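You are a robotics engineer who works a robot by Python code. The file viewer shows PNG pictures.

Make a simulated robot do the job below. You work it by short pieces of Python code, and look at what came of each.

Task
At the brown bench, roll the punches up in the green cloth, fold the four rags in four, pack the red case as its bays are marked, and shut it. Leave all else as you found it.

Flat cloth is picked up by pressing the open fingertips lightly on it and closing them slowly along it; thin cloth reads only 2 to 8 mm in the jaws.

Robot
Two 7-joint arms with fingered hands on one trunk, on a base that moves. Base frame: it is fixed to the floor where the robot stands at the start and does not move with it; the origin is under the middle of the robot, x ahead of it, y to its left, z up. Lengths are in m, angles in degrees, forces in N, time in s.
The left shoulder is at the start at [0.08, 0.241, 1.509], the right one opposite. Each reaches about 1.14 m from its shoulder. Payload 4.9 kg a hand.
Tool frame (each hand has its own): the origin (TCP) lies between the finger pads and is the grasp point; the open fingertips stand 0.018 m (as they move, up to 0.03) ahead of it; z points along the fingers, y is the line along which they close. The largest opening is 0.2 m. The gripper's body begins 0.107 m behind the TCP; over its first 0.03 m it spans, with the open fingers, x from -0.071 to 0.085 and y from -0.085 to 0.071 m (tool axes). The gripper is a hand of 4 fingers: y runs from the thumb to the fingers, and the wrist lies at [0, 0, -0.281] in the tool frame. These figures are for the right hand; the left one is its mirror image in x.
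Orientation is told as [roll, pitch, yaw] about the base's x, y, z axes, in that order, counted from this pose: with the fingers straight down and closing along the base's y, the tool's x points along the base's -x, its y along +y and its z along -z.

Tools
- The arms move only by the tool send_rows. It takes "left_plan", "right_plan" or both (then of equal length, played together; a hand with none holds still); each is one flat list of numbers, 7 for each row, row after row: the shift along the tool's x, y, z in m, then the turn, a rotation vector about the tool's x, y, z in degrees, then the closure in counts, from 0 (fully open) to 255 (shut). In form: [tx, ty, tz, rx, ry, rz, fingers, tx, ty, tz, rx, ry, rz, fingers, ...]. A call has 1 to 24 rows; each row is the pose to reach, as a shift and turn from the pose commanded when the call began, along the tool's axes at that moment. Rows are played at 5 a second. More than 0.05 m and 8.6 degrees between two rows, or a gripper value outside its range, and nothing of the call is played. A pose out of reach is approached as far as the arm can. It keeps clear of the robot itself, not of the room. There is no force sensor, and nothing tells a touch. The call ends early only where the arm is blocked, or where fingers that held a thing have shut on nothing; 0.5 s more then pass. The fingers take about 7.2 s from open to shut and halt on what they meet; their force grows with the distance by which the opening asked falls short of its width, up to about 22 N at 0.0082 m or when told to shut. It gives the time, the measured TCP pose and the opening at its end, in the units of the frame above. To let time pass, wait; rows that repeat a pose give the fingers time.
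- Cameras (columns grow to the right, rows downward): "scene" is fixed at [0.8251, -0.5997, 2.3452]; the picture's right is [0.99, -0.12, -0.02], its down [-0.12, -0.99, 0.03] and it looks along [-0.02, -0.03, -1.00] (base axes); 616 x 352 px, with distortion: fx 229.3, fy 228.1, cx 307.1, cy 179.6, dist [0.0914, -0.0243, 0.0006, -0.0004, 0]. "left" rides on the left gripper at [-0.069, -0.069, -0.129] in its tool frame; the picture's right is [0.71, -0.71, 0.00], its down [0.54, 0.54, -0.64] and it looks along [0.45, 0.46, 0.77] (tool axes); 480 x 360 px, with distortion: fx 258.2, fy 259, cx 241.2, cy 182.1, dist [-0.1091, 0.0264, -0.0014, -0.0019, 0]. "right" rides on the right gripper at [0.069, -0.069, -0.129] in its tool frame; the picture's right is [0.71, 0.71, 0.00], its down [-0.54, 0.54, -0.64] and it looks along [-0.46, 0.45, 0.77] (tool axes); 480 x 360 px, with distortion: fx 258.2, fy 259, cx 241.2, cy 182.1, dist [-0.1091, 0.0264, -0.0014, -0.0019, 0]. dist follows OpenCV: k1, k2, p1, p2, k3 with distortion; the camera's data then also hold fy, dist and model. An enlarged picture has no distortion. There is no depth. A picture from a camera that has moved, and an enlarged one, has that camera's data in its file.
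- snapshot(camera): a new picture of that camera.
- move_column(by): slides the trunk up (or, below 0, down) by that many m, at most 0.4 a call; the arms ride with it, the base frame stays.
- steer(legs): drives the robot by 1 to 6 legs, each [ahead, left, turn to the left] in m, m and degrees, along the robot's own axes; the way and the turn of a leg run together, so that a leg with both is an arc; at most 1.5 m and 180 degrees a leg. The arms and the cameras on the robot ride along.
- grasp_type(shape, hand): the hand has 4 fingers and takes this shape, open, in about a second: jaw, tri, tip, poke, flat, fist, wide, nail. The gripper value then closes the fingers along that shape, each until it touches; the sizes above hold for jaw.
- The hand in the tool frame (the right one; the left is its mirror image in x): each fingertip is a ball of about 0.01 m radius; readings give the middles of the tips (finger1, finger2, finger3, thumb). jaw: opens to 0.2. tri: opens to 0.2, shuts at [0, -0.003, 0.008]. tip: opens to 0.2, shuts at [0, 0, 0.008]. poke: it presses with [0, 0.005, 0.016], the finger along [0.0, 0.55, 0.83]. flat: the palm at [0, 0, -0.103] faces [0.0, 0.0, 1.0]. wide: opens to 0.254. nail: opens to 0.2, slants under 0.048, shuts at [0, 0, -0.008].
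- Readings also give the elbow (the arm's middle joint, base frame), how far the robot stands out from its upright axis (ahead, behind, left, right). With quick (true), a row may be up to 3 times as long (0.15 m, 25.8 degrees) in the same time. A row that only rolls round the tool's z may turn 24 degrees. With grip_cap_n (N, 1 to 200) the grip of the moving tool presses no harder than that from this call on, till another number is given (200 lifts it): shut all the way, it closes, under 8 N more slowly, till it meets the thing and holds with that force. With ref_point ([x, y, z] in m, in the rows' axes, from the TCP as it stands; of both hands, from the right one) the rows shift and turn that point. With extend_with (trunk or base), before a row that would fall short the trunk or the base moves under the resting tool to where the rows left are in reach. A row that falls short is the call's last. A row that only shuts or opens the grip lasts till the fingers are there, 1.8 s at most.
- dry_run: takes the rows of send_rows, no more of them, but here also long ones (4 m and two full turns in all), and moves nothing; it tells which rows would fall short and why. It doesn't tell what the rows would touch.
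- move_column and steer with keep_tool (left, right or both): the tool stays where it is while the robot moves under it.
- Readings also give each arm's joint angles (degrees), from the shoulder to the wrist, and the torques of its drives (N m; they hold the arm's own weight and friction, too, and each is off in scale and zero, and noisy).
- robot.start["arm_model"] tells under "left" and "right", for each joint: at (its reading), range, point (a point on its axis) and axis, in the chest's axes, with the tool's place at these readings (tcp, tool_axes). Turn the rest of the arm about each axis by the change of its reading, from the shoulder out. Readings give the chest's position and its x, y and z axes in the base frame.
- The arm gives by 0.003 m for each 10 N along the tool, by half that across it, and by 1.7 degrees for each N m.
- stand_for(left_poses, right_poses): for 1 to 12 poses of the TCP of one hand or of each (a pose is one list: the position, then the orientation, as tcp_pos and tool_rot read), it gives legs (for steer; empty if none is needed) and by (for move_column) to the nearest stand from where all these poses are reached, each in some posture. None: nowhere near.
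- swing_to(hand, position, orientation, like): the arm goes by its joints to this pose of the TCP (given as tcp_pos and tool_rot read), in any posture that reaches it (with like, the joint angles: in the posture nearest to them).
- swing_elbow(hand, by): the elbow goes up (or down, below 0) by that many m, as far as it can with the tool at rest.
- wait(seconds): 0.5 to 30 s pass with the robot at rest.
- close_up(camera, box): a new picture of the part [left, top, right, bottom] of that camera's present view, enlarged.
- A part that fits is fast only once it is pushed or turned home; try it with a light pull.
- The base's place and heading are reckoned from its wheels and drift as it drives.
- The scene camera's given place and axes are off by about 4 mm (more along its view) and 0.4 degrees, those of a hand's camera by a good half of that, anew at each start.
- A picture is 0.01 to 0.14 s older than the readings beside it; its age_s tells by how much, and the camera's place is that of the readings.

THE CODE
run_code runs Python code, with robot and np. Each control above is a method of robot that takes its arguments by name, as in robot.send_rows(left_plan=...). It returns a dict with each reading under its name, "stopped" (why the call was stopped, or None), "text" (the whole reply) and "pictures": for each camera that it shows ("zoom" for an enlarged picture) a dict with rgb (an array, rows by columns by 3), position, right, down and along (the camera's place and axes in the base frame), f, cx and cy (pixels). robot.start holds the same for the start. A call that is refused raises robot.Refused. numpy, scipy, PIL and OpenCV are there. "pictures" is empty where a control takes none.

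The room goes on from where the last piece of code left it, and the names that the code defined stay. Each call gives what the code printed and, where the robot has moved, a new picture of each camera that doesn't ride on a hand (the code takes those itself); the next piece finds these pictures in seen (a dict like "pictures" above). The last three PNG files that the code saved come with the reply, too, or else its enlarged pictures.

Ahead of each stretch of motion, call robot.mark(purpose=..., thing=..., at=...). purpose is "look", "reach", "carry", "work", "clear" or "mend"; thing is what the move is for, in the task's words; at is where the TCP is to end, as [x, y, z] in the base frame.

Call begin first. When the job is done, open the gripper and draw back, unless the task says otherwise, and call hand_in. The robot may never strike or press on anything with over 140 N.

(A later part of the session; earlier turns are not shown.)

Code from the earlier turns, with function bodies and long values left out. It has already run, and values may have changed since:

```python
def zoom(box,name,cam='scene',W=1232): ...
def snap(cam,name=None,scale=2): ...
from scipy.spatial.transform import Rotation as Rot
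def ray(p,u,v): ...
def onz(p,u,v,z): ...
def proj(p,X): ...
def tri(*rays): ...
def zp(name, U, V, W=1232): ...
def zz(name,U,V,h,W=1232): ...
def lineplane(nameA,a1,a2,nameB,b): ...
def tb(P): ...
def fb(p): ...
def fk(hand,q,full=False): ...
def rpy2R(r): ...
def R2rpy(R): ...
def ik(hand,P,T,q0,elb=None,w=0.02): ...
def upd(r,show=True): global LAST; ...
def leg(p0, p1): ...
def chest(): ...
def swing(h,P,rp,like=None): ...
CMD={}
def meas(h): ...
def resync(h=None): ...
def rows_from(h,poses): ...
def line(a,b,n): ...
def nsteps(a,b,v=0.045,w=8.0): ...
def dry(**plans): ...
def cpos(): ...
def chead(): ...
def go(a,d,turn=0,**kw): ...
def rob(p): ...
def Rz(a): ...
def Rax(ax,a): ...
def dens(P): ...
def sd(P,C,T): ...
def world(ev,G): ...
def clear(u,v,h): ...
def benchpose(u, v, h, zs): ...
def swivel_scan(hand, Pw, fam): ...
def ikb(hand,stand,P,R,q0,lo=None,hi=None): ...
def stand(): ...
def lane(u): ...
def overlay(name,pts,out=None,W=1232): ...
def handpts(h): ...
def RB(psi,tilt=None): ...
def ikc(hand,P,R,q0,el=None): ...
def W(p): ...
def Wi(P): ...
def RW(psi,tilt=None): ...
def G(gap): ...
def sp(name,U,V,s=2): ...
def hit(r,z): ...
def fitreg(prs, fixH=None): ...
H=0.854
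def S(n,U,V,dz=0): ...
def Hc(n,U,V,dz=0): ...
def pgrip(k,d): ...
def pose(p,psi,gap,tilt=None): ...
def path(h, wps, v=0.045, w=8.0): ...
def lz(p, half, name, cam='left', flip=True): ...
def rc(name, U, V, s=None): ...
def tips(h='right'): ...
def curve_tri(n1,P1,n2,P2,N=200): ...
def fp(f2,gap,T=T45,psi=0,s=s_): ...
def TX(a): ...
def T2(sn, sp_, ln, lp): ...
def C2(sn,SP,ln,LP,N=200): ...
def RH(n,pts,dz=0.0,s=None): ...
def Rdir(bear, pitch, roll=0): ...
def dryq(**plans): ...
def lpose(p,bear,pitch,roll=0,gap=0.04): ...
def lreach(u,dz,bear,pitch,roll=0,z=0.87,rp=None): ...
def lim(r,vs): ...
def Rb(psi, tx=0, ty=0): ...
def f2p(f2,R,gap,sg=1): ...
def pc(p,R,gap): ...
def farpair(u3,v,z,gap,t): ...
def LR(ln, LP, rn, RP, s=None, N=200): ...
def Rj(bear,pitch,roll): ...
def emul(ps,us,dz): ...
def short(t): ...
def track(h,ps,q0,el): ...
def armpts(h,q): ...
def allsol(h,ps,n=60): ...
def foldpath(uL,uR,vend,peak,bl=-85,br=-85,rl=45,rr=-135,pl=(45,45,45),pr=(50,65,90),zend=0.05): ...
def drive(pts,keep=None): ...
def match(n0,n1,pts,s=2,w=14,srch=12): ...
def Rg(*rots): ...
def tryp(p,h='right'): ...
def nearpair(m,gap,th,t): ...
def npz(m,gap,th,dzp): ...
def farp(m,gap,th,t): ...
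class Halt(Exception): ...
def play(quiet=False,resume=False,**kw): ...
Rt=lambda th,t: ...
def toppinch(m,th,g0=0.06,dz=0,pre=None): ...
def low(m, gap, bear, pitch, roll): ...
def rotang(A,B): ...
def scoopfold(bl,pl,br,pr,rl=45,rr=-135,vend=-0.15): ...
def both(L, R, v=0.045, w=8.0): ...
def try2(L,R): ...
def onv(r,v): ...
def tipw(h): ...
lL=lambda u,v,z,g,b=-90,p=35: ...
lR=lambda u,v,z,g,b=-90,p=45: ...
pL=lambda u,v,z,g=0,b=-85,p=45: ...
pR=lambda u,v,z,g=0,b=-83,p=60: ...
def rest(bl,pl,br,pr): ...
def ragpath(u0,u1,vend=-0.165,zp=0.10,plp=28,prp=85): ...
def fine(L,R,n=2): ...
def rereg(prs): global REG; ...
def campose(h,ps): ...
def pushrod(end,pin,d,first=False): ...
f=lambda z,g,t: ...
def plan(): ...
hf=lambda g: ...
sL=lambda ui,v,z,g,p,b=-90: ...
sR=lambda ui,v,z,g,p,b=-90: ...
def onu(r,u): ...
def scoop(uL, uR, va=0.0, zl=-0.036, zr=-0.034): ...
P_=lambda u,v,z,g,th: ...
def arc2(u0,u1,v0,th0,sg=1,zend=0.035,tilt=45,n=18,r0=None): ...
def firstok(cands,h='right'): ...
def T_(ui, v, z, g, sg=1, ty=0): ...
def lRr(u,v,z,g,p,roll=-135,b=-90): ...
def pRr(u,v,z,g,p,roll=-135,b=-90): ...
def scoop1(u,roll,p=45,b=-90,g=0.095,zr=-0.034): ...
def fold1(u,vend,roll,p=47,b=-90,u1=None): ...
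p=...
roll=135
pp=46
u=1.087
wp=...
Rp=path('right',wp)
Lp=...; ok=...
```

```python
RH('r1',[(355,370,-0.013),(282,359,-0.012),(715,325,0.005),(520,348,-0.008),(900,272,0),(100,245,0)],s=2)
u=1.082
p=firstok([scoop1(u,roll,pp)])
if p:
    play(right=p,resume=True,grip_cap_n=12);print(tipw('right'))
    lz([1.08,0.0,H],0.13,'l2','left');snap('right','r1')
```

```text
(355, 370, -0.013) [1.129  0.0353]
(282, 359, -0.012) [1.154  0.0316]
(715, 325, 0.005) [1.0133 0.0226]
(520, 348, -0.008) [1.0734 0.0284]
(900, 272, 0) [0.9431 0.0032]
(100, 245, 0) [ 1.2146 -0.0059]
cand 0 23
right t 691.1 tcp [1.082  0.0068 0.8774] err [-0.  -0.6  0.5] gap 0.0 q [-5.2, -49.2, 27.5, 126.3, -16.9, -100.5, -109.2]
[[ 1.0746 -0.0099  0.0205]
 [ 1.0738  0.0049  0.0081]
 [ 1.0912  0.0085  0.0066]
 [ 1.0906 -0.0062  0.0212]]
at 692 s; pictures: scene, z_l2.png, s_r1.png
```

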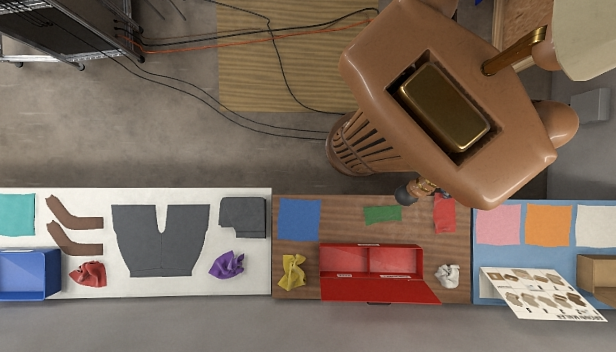

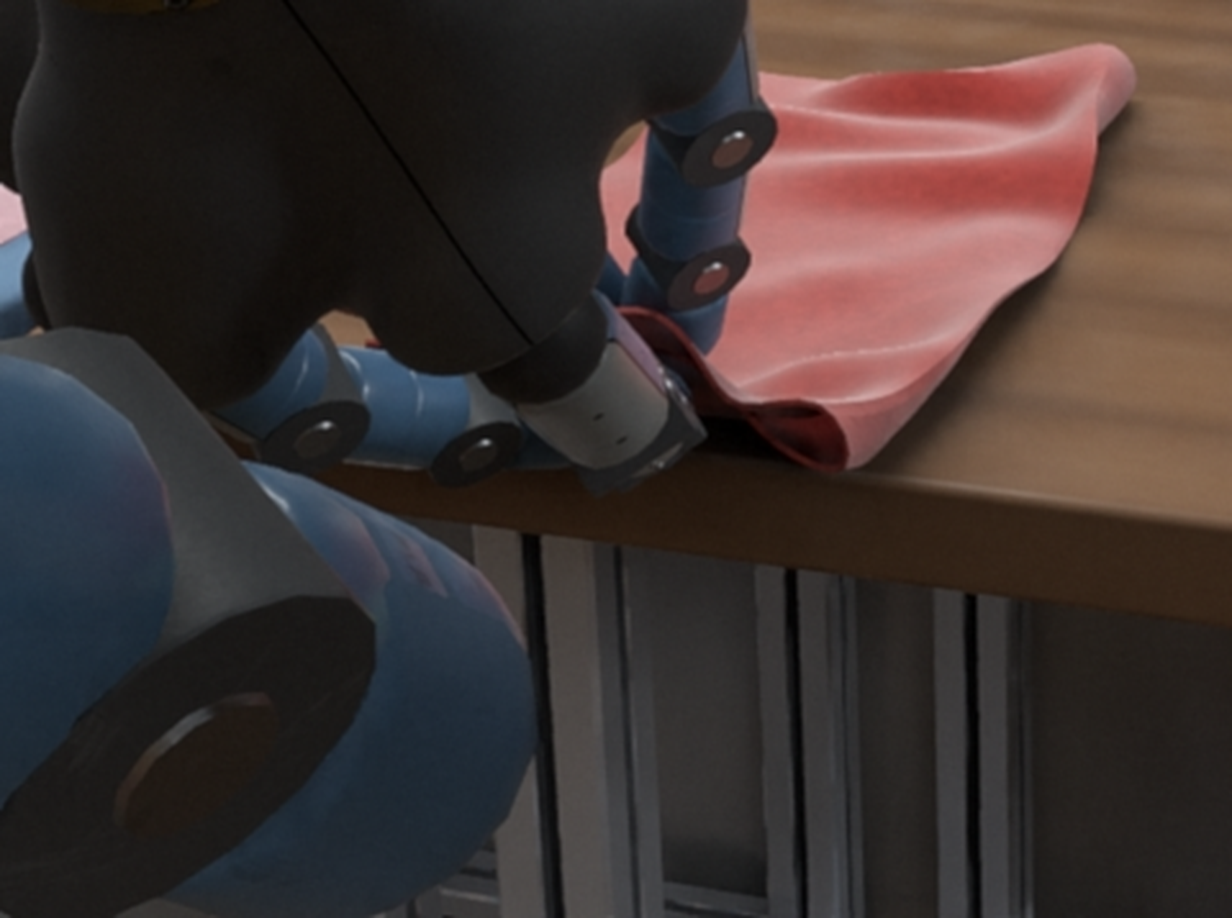

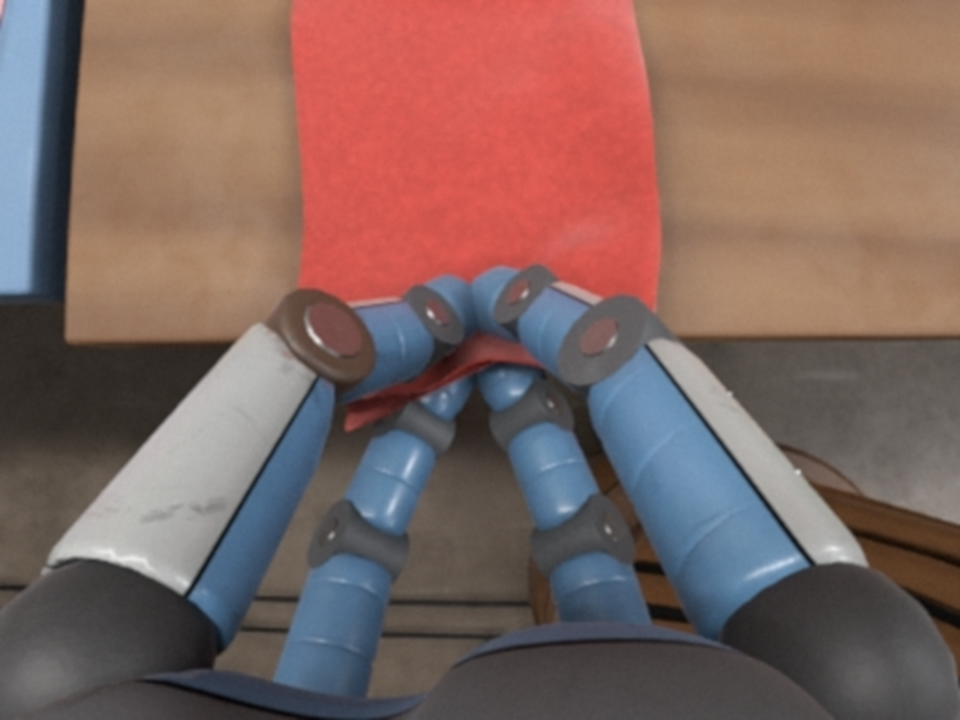

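```python
F=fold1(u,-0.19,roll,pp+2)
p=firstok([F[:5]])
if p:
    robot.mark(purpose='work',thing='red rag',at=[float(x) for x in F[-1][0][0]])
    play(right=p,resume=True);print(tipw('right'))
    lz([1.08,-0.14,H+0.02],0.15,'l2','left');snap('right','r1');lz([1.08,-0.14,H],0.2,'a1','scene')
```

```text
cand 0 14
right t 695.1 tcp [ 1.0821 -0.1694  0.9297] err [ 0.  -0.9 -0.3] gap 0.0 q [-5.4, -54.3, 76.6, 107.1, 55.8, -90.9, -154.7]
[[ 1.0748 -0.1775  0.0644]
 [ 1.0758 -0.1605  0.0638]
 [ 1.0889 -0.157   0.0663]
 [ 1.0901 -0.176   0.0648]]
at 695 s; pictures: scene, z_l2.png, s_r1.png, z_a1.png
```

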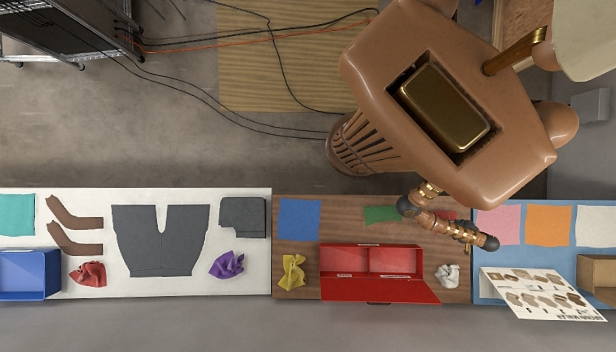

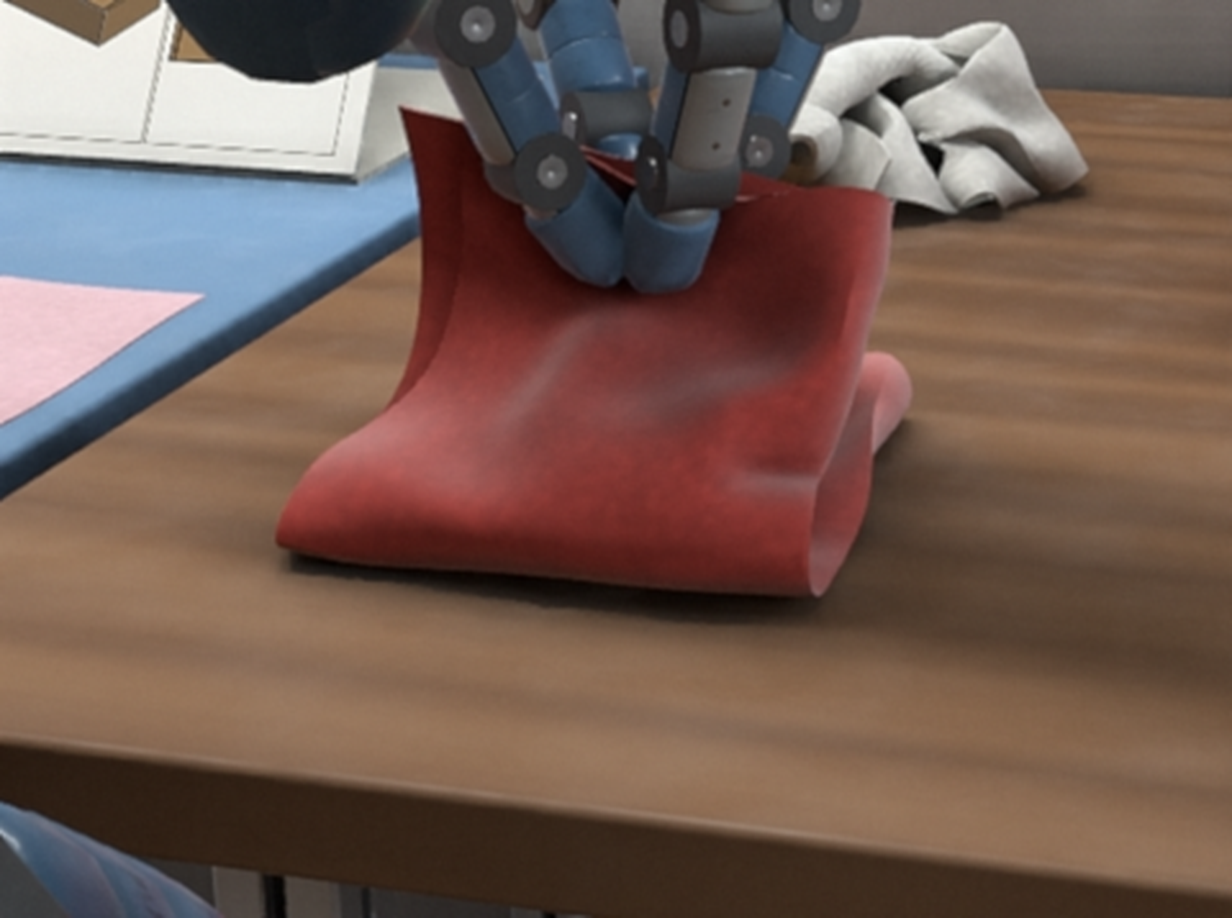

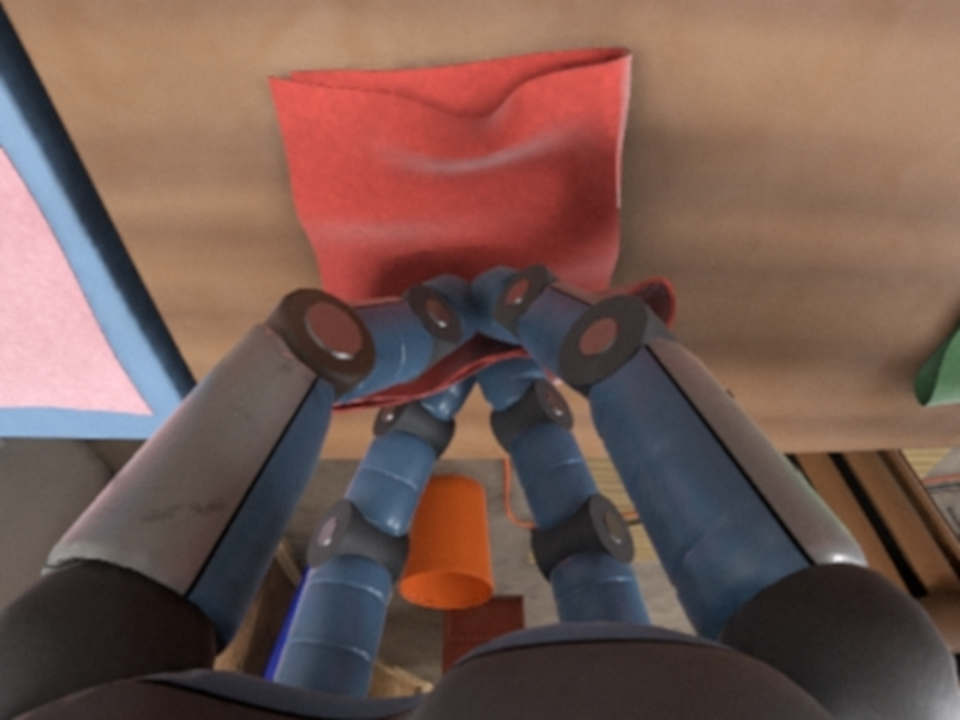

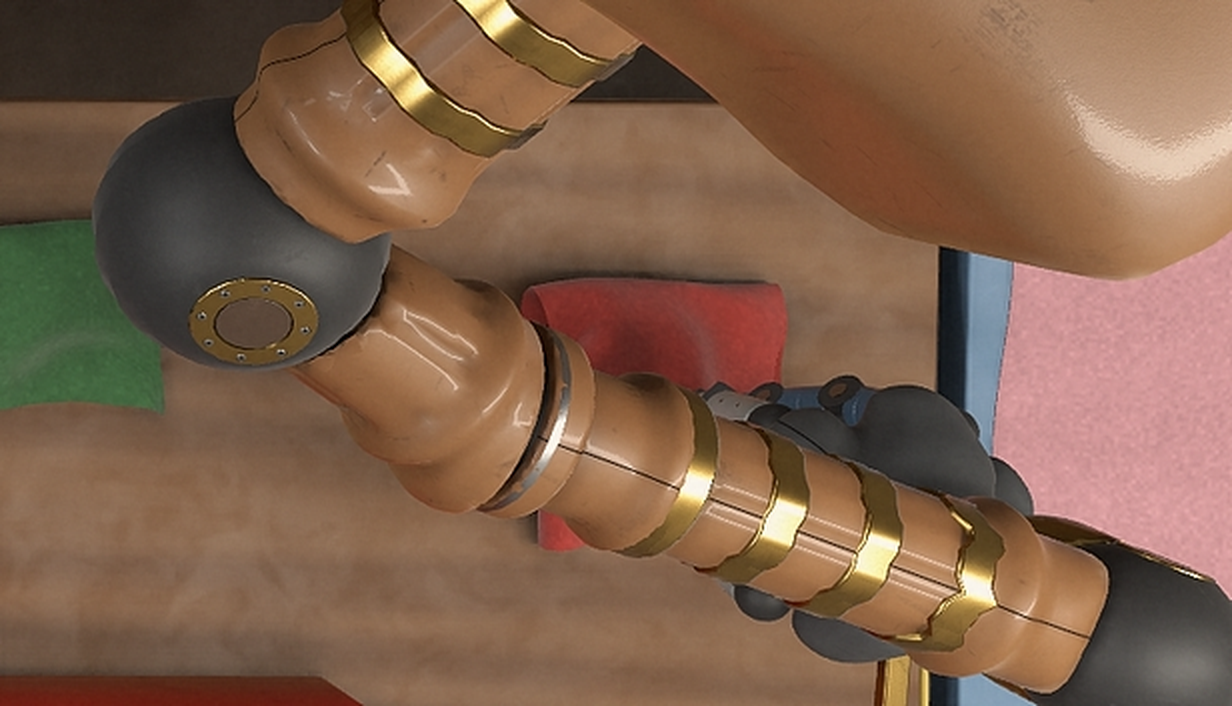

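```python
p=firstok([[(pRr(1.087,-0.188,0.05,0,97,roll),2),(pRr(1.088,-0.197,0.032,0,99,roll),2)]])
if p:
    play(right=p,resume=True);print(tipw('right'))
    lz([1.08,-0.14,H+0.02],0.15,'l2','left');snap('right','r1');lz([1.08,-0.14,H],0.2,'a1','scene')
```

```text
cand 0 4
right t 696.5 tcp [ 1.0878 -0.1989  0.8936] err [-0.2 -0.7 -0.3] gap 0.0 q [-10.8, -53.7, 79.5, 94.7, 60.8, -88.4, -161.4]
[[ 1.0805 -0.206   0.0276]
 [ 1.0815 -0.189   0.0285]
 [ 1.0946 -0.1857  0.0314]
 [ 1.0958 -0.2045  0.0282]]
at 697 s; pictures: scene, z_l2.png, s_r1.png, z_a1.png
```

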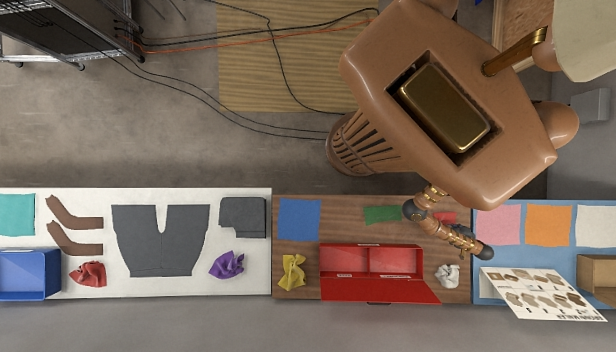

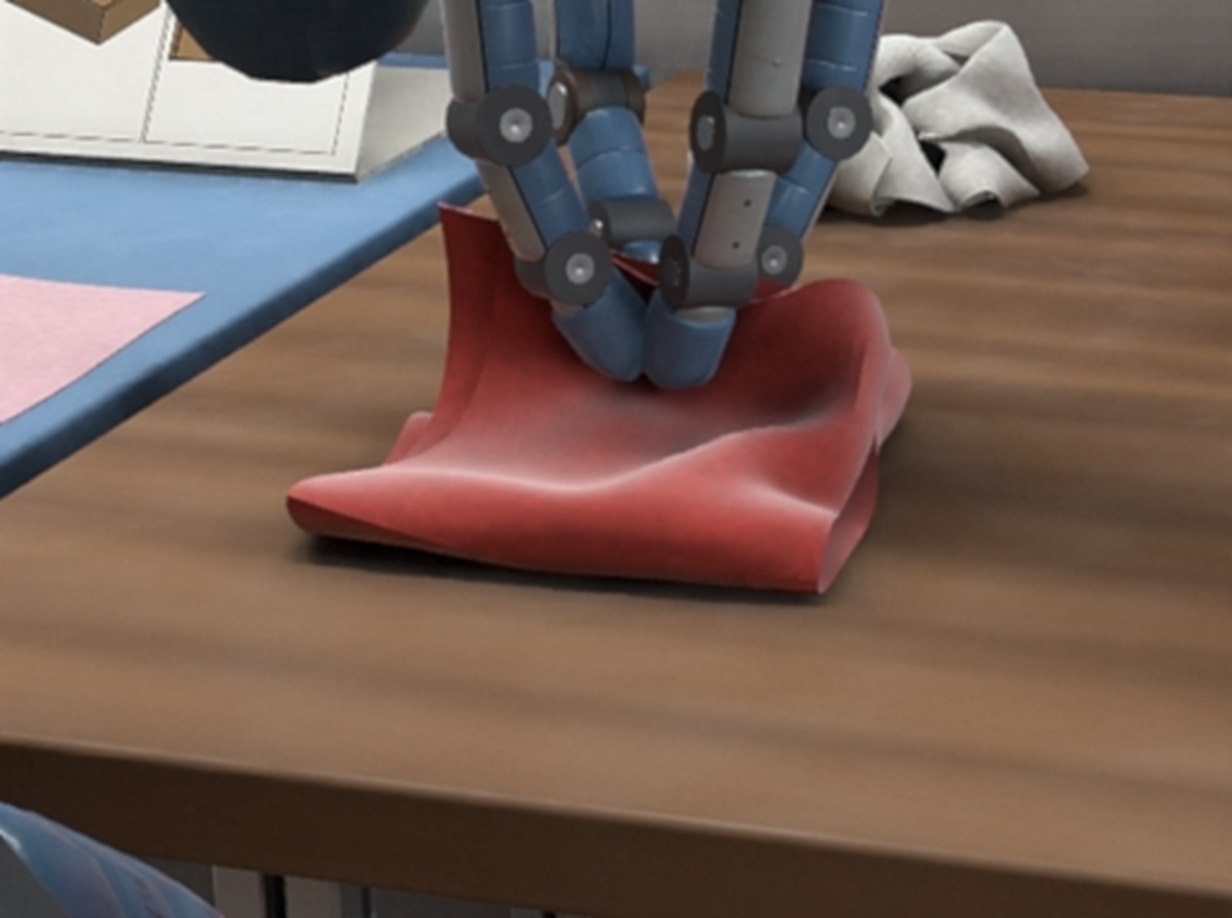

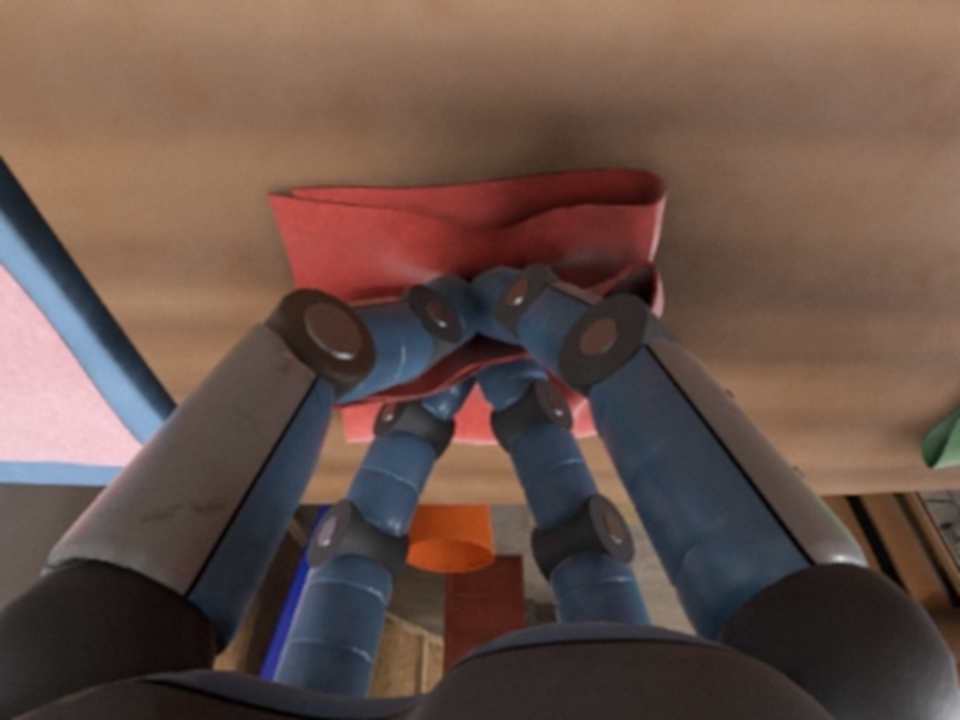

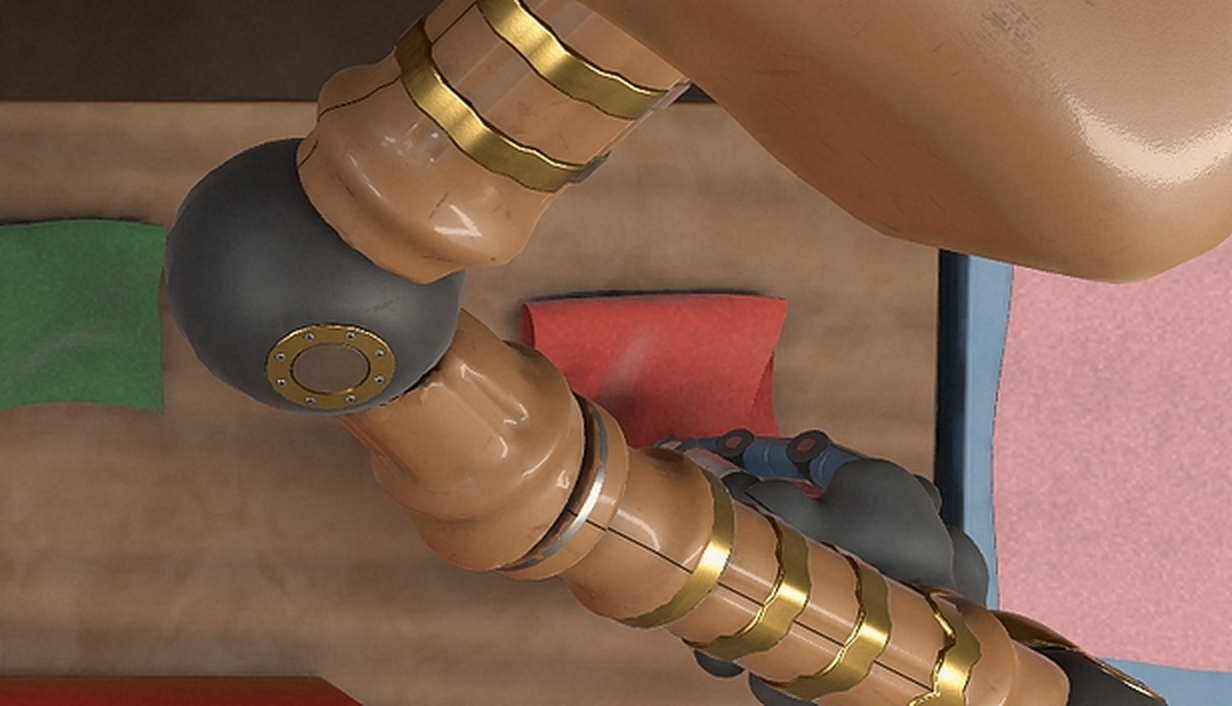

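```python
wp=[(lRr(1.088,-0.19,0.033,0.036,99,roll),7),(lRr(1.088,-0.197,0.055,0.042,98,roll),2),(lRr(1.088,-0.2,0.095,0.05,95,roll),2),(pRr(1.09,-0.27,0.16,0.07,90,roll),3)]
p=firstok([wp])
if p:
    robot.mark(purpose='clear',thing='red rag',at=[float(x) for x in p[-1][0]])
    play(right=p,resume=True)
    lz([1.08,-0.16,H+0.01],0.13,'l2','left');snap('right','r1');lz([1.08,-0.14,H],0.2,'a1','scene')
```

```text
cand 0 14
right t 699.8 tcp [ 1.0903 -0.2706  1.0224] err [ 0.2 -0.6  0.4] gap 0.0705 q [-12.7, -58.8, 91.1, 101.0, 59.5, -96.5, -160.0]
at 700 s; pictures: scene, z_l2.png, s_r1.png, z_a1.png
```

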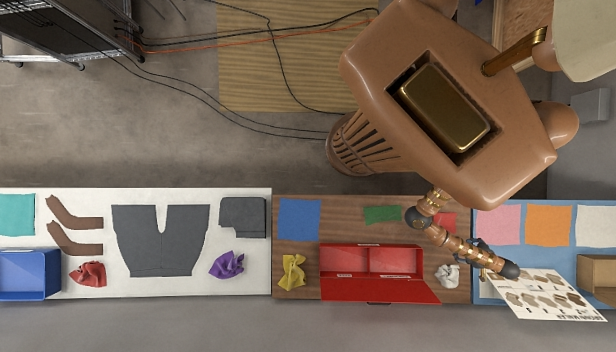

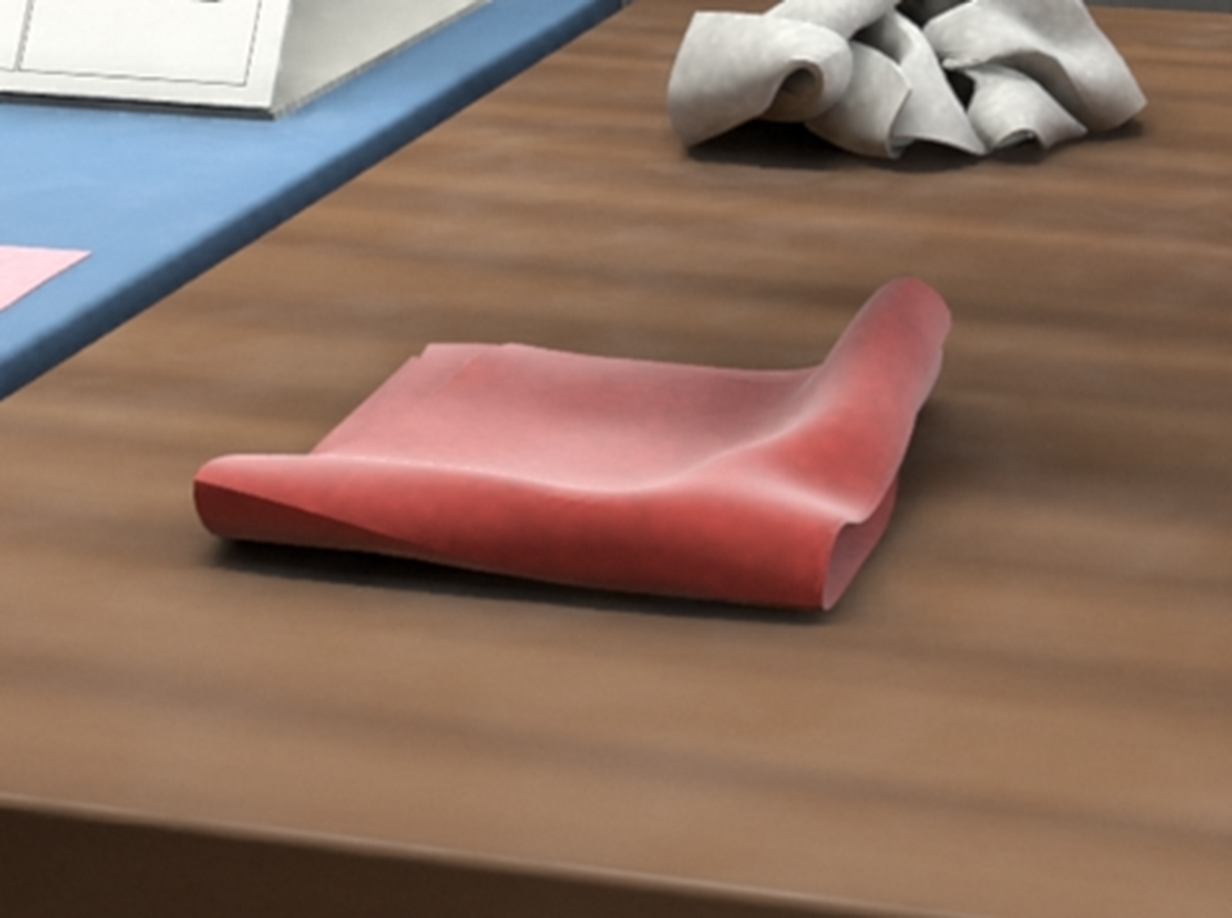

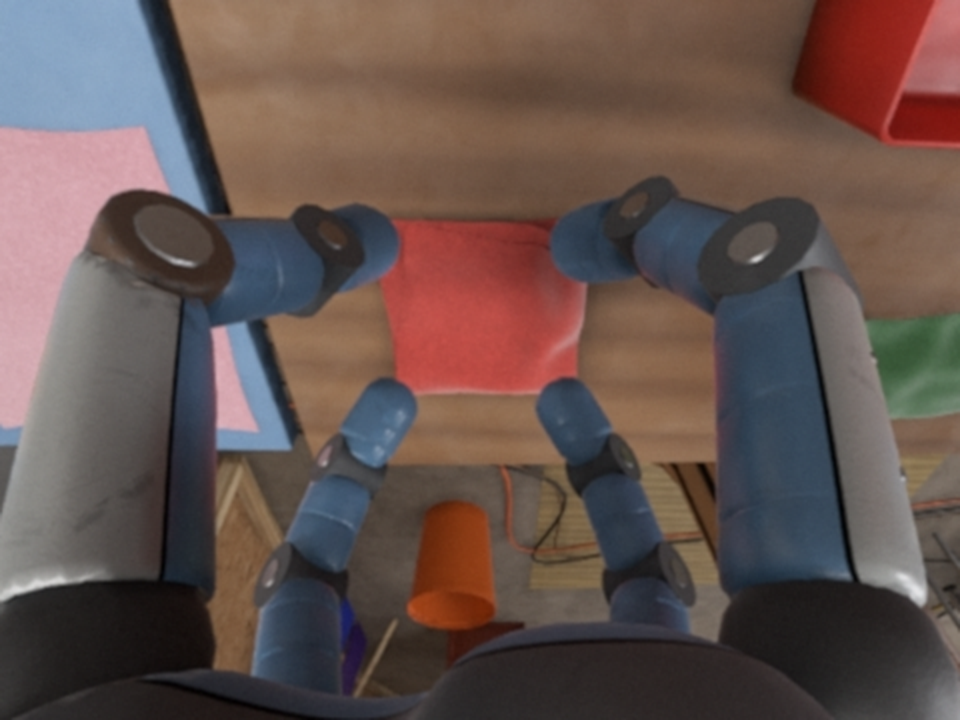

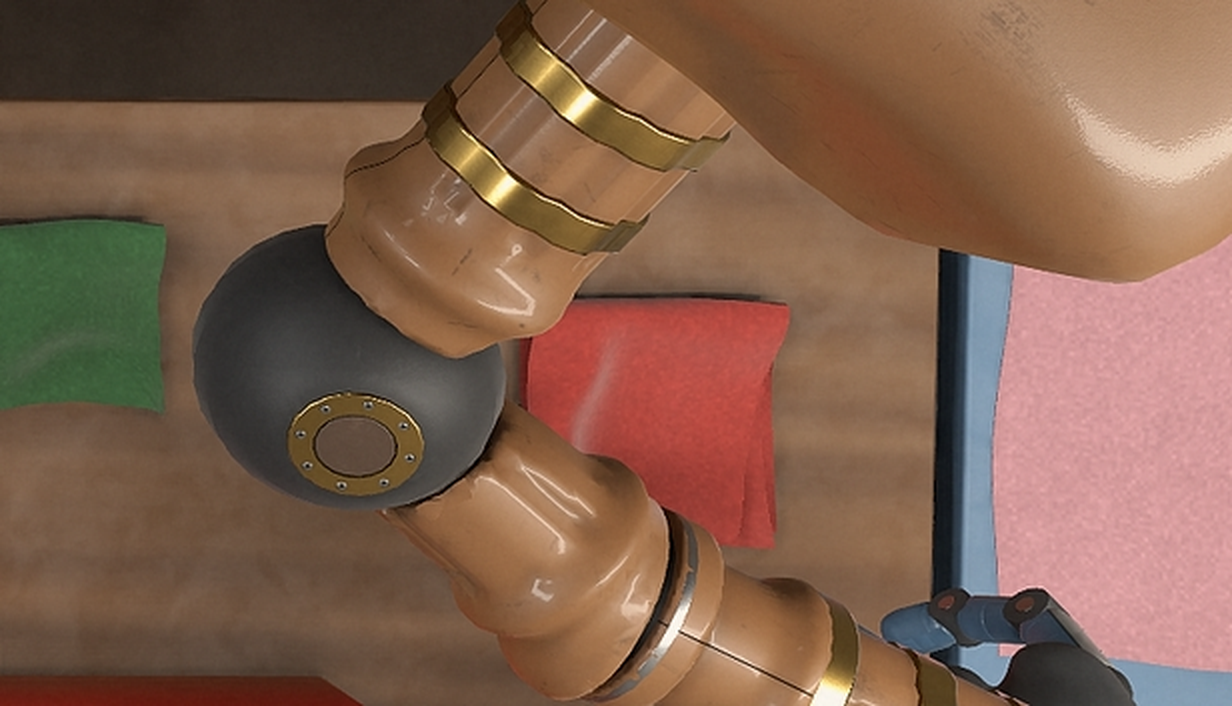

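```python
lz([1.10,-0.5,H+0.02],0.10,'lw','left');lz([1.10,-0.5,H+0.02],0.12,'aw','scene');lz([1.09,-0.17,H+0.01],0.1,'r2','right',flip=False)
```

```text
at 700 s; pictures: z_lw.png, z_aw.png, z_r2.png
```

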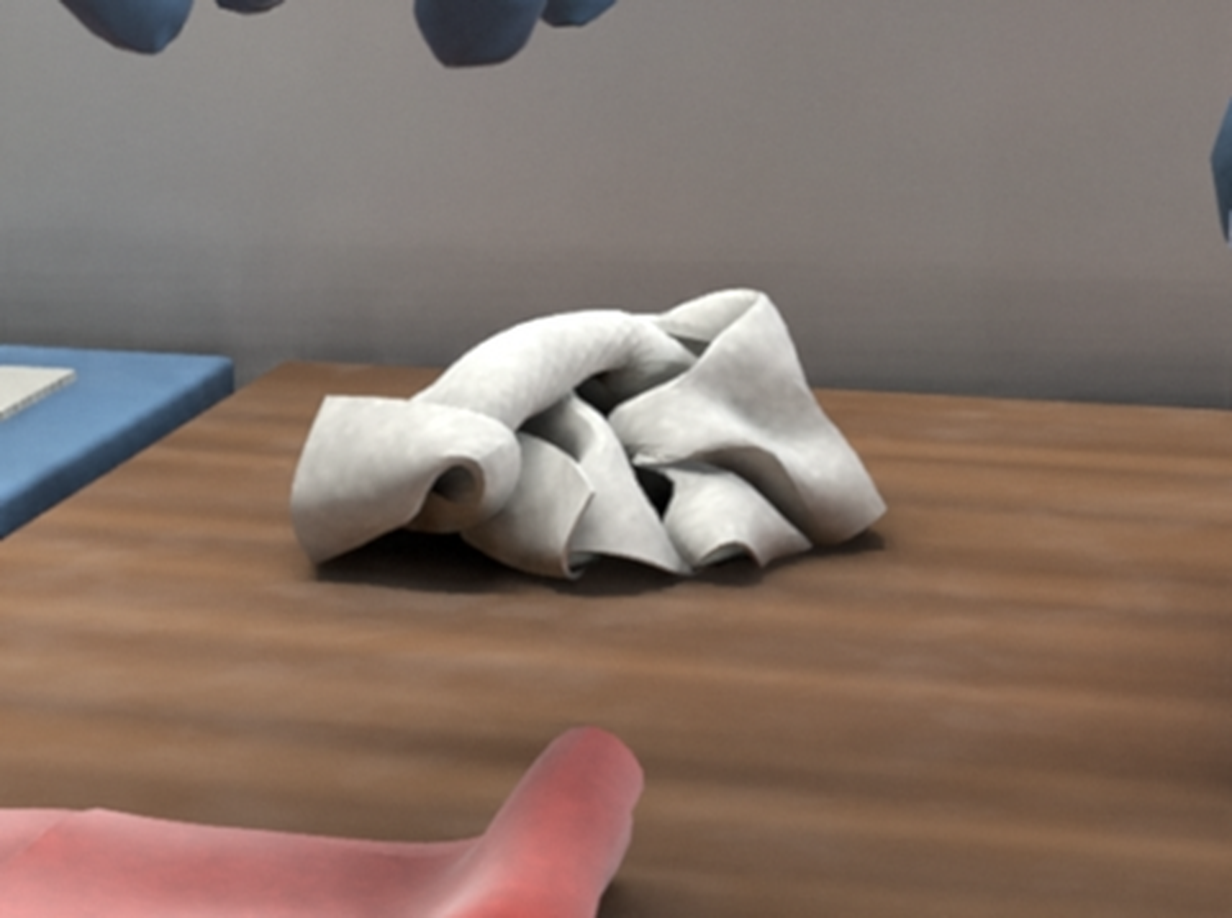

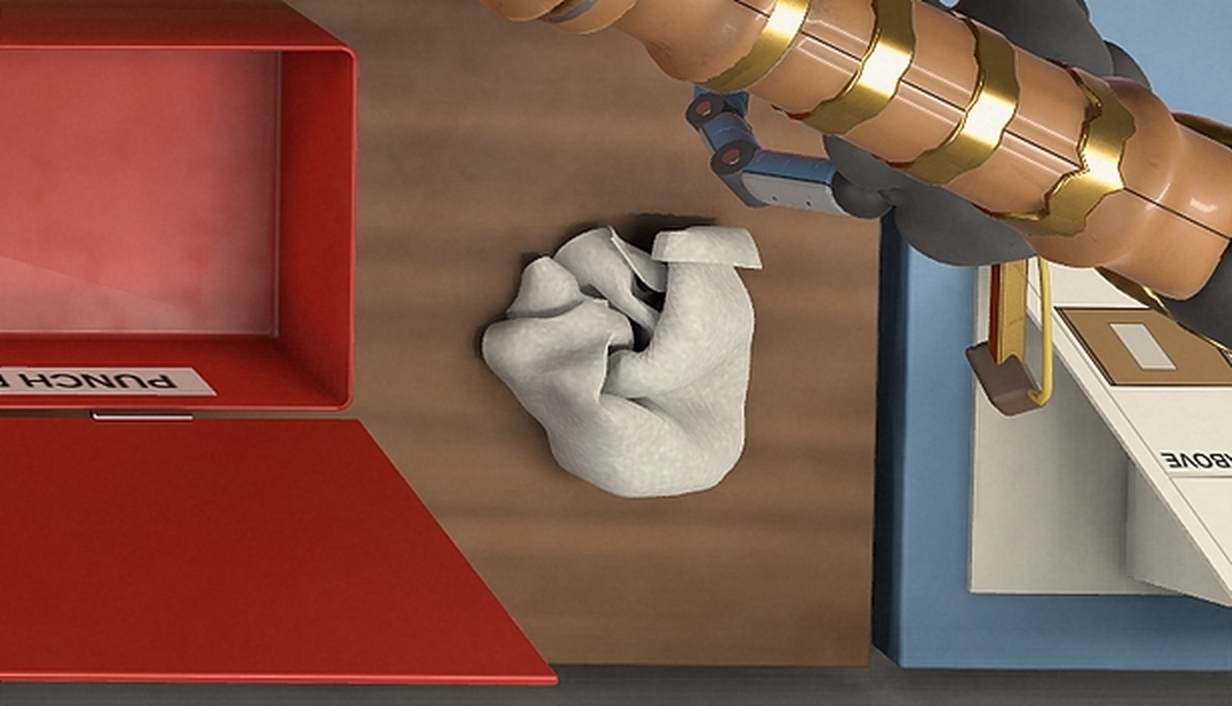

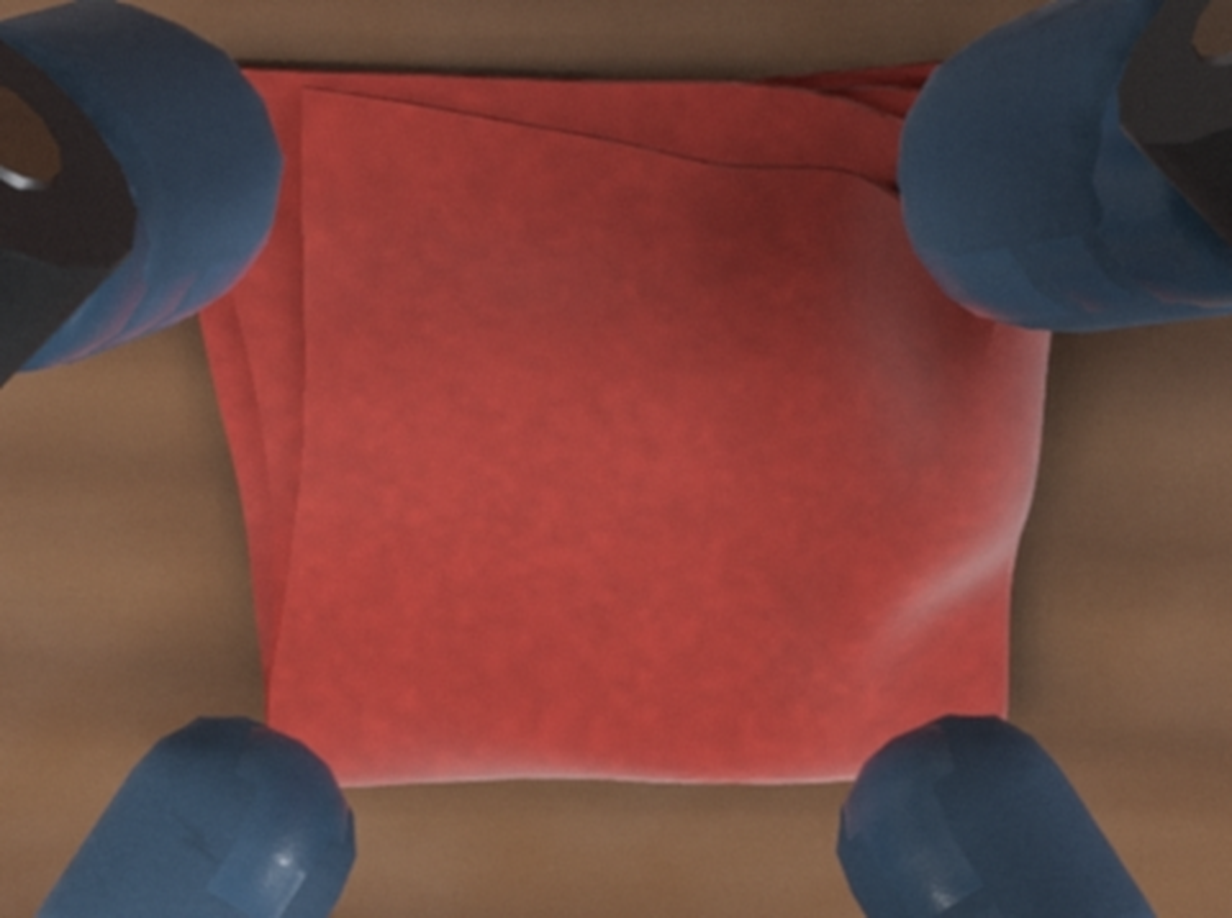

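```python
T2('aw',(762,268),'lw',(325,396));T2('aw',(748,229),'lw',(315,565));T2('aw',(655,245),'lw',(517,445));T2('aw',(602,398),'lw',(762,293))
wp=[P_(1.089,-0.19,0.09,0.085,90),(P_(1.089,-0.17,0.05,0.085,90),2),(P_(1.089,-0.17,0.016,0.085,90),3),(P_(1.089,-0.17,0.0075,0.085,90),2)]
wp2=[(P_(1.06,-0.24,0.0075,0.085,30),9),(P_(1.03,-0.30,0.0075,0.085,0),6),(P_(1.008,-0.345,0.0075,0.085,0),4)]
wp3=[(P_(1.008,-0.345,0.045,0.085,0),3),P_(1.04,-0.37,0.10,0.08,0),P_(1.13,-0.44,0.15,0.07,0)]
if tryp(path('right',wp+wp2+wp3)):
    robot.mark(purpose='reach',thing='folded red rag',at=[float(x) for x in wp[-1][0][0]])
    play(right=path('right',wp),resume=True)
    robot.mark(purpose='carry',thing='folded red rag',at=[float(x) for x in wp2[-1][0][0]])
    play(right=path('right',wp2),resume=True)
    robot.mark(purpose='reach',thing='white rag',at=[float(x) for x in W([1.16,-0.45,H+0.04])])
    play(right=path('right',wp3),resume=True)
    snap('right','r1');lz([1.14,-0.46,H+0.03],0.09,'rw','right',flip=False);lz([1.05,-0.38,H+0.01],0.16,'l2','left')
```

```text
[ 1.1544 -0.4423  0.0412] 0.0007
[ 1.162  -0.4363  0.0034] 0.0061
[ 1.1034 -0.4335  0.0337] 0.0013
[ 1.0609 -0.5039  0.0598] 0.0001
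right t 702.2 tcp [ 1.0893 -0.1704  0.8726] err [ 0.2 -0.4  3.1] gap 0.0855 q [-4.0, -48.1, 74.0, 103.4, 45.7, -87.2, -157.1]
right t 706.5 tcp [ 1.0084 -0.3451  0.873 ] err [ 0.4 -0.1  3.5] gap 0.0849 q [-13.9, -41.6, 105.4, 77.6, 39.6, -90.6, -97.6]
right t 708.7 tcp [ 1.1301 -0.4404  1.0131] err [ 0.  -0.4  1.1] gap 0.069 q [-35.9, -57.9, 116.4, 62.5, 49.7, -94.8, -92.8]
at 709 s; pictures: scene, s_r1.png, z_rw.png, z_l2.png
```

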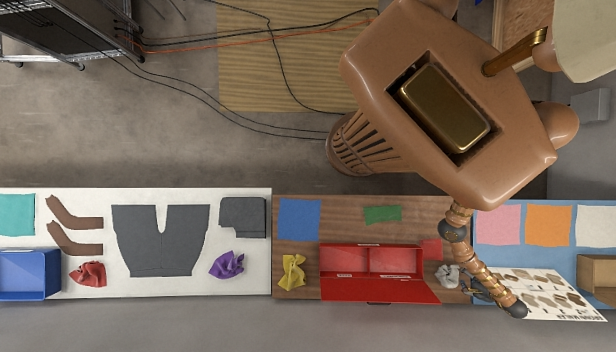

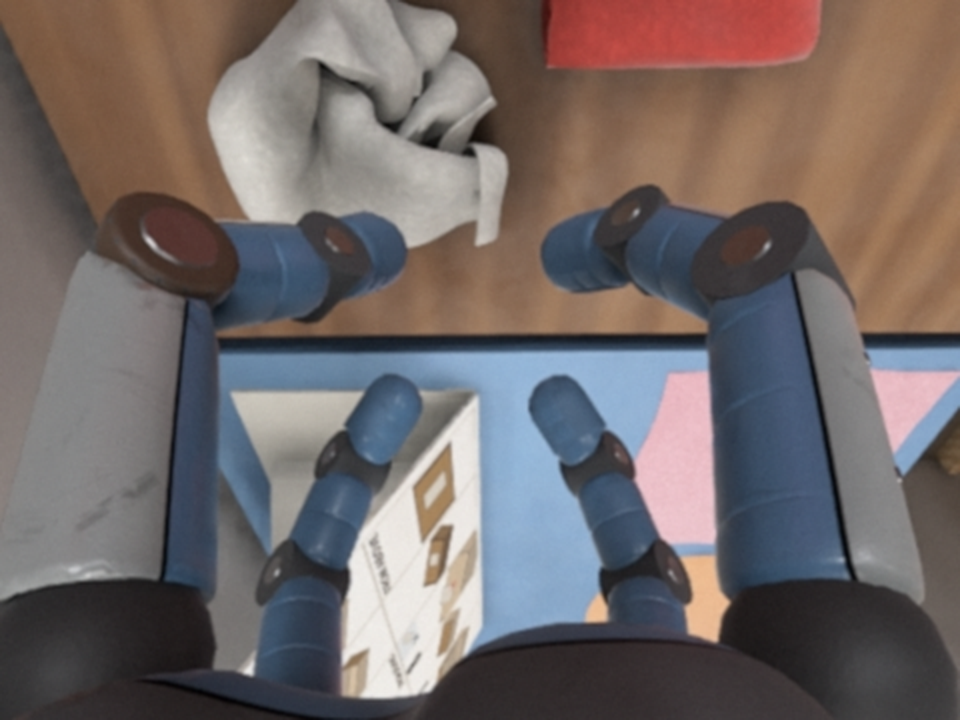

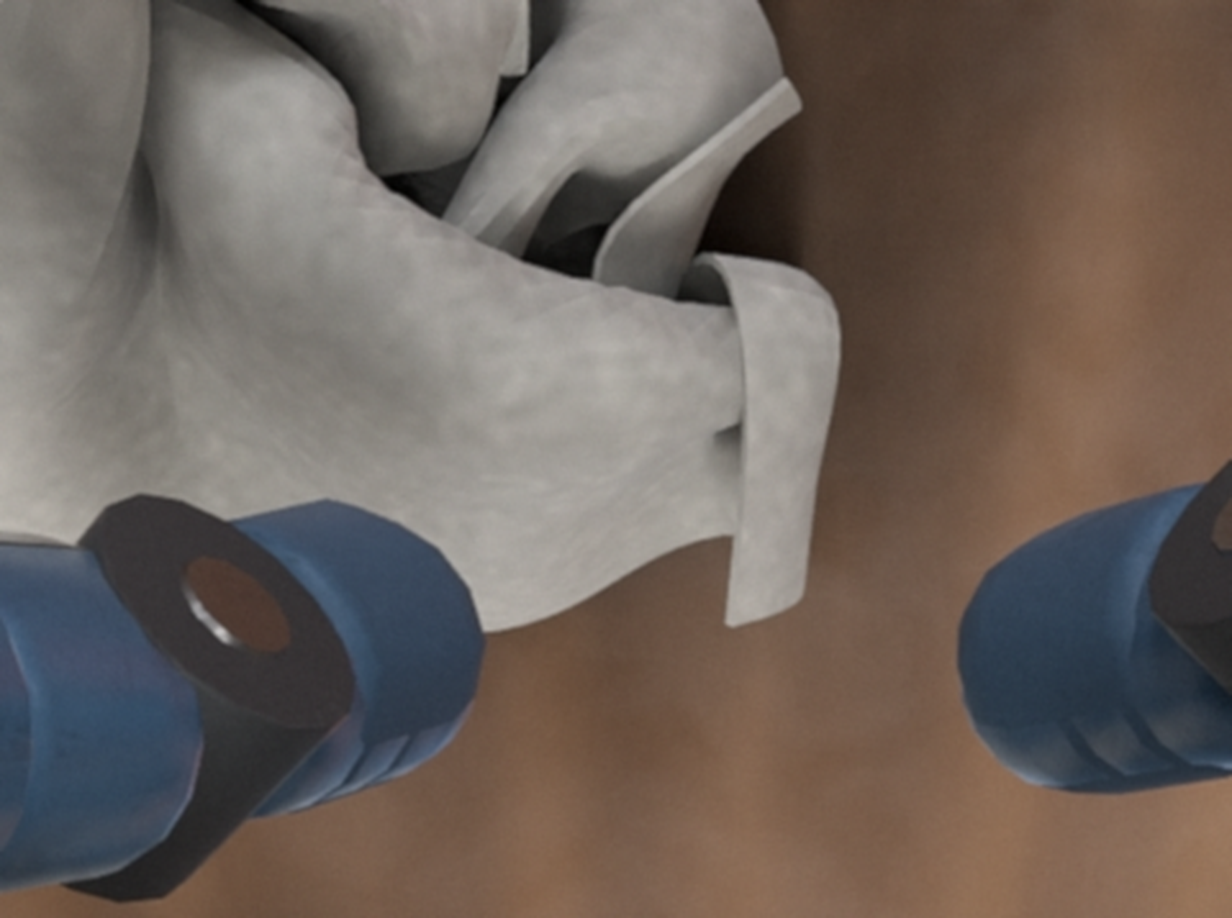

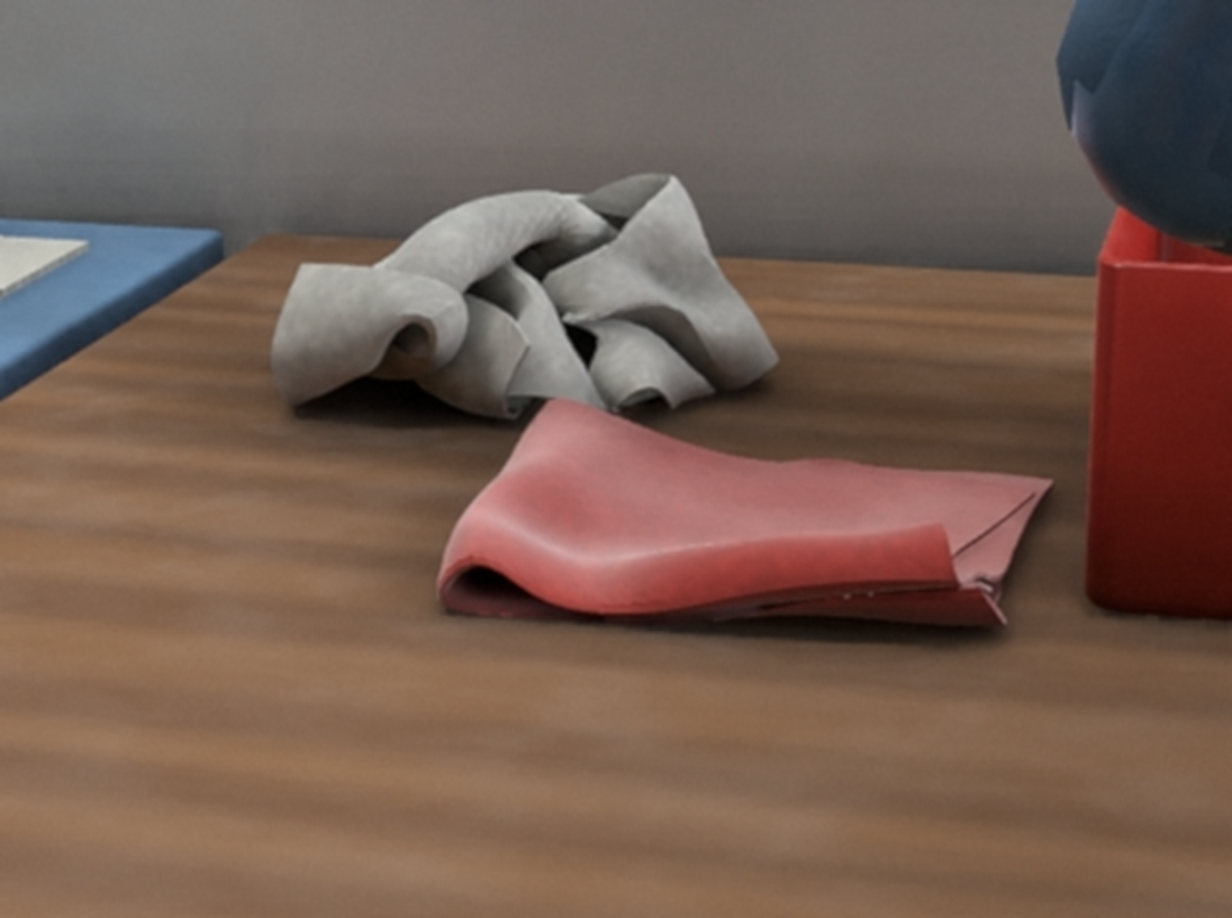

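```python
def TT(rn,rp,ln,lp):
    X,e=tri(zp(ln,*lp),rc(rn,*rp));X=Wi(X)-[0,0,H];print(X.round(4),round(e[0],4));return X
TT('rw',(728,626),'l2',(302,264));TT('rw',(803,598),'l2',(273,345));TT('rw',(744,380),'l2',(385,267));TT('rw',(712,256),'l2',(462,295));TT('rw',(838,320),'l2',(410,320))
lz([1.14,-0.44,H+0.03],0.05,'lw','left')
```

```text
[ 1.1555 -0.4433  0.0412] 0.0005
[ 1.1611 -0.4318  0.0201] 0.0008
[ 1.1247 -0.4398  0.0409] 0.0047
[ 1.1071 -0.4447  0.034 ] 0.0012
[ 1.1171 -0.4275  0.0301] 0.0014
at 709 s; pictures: z_lw.png
```

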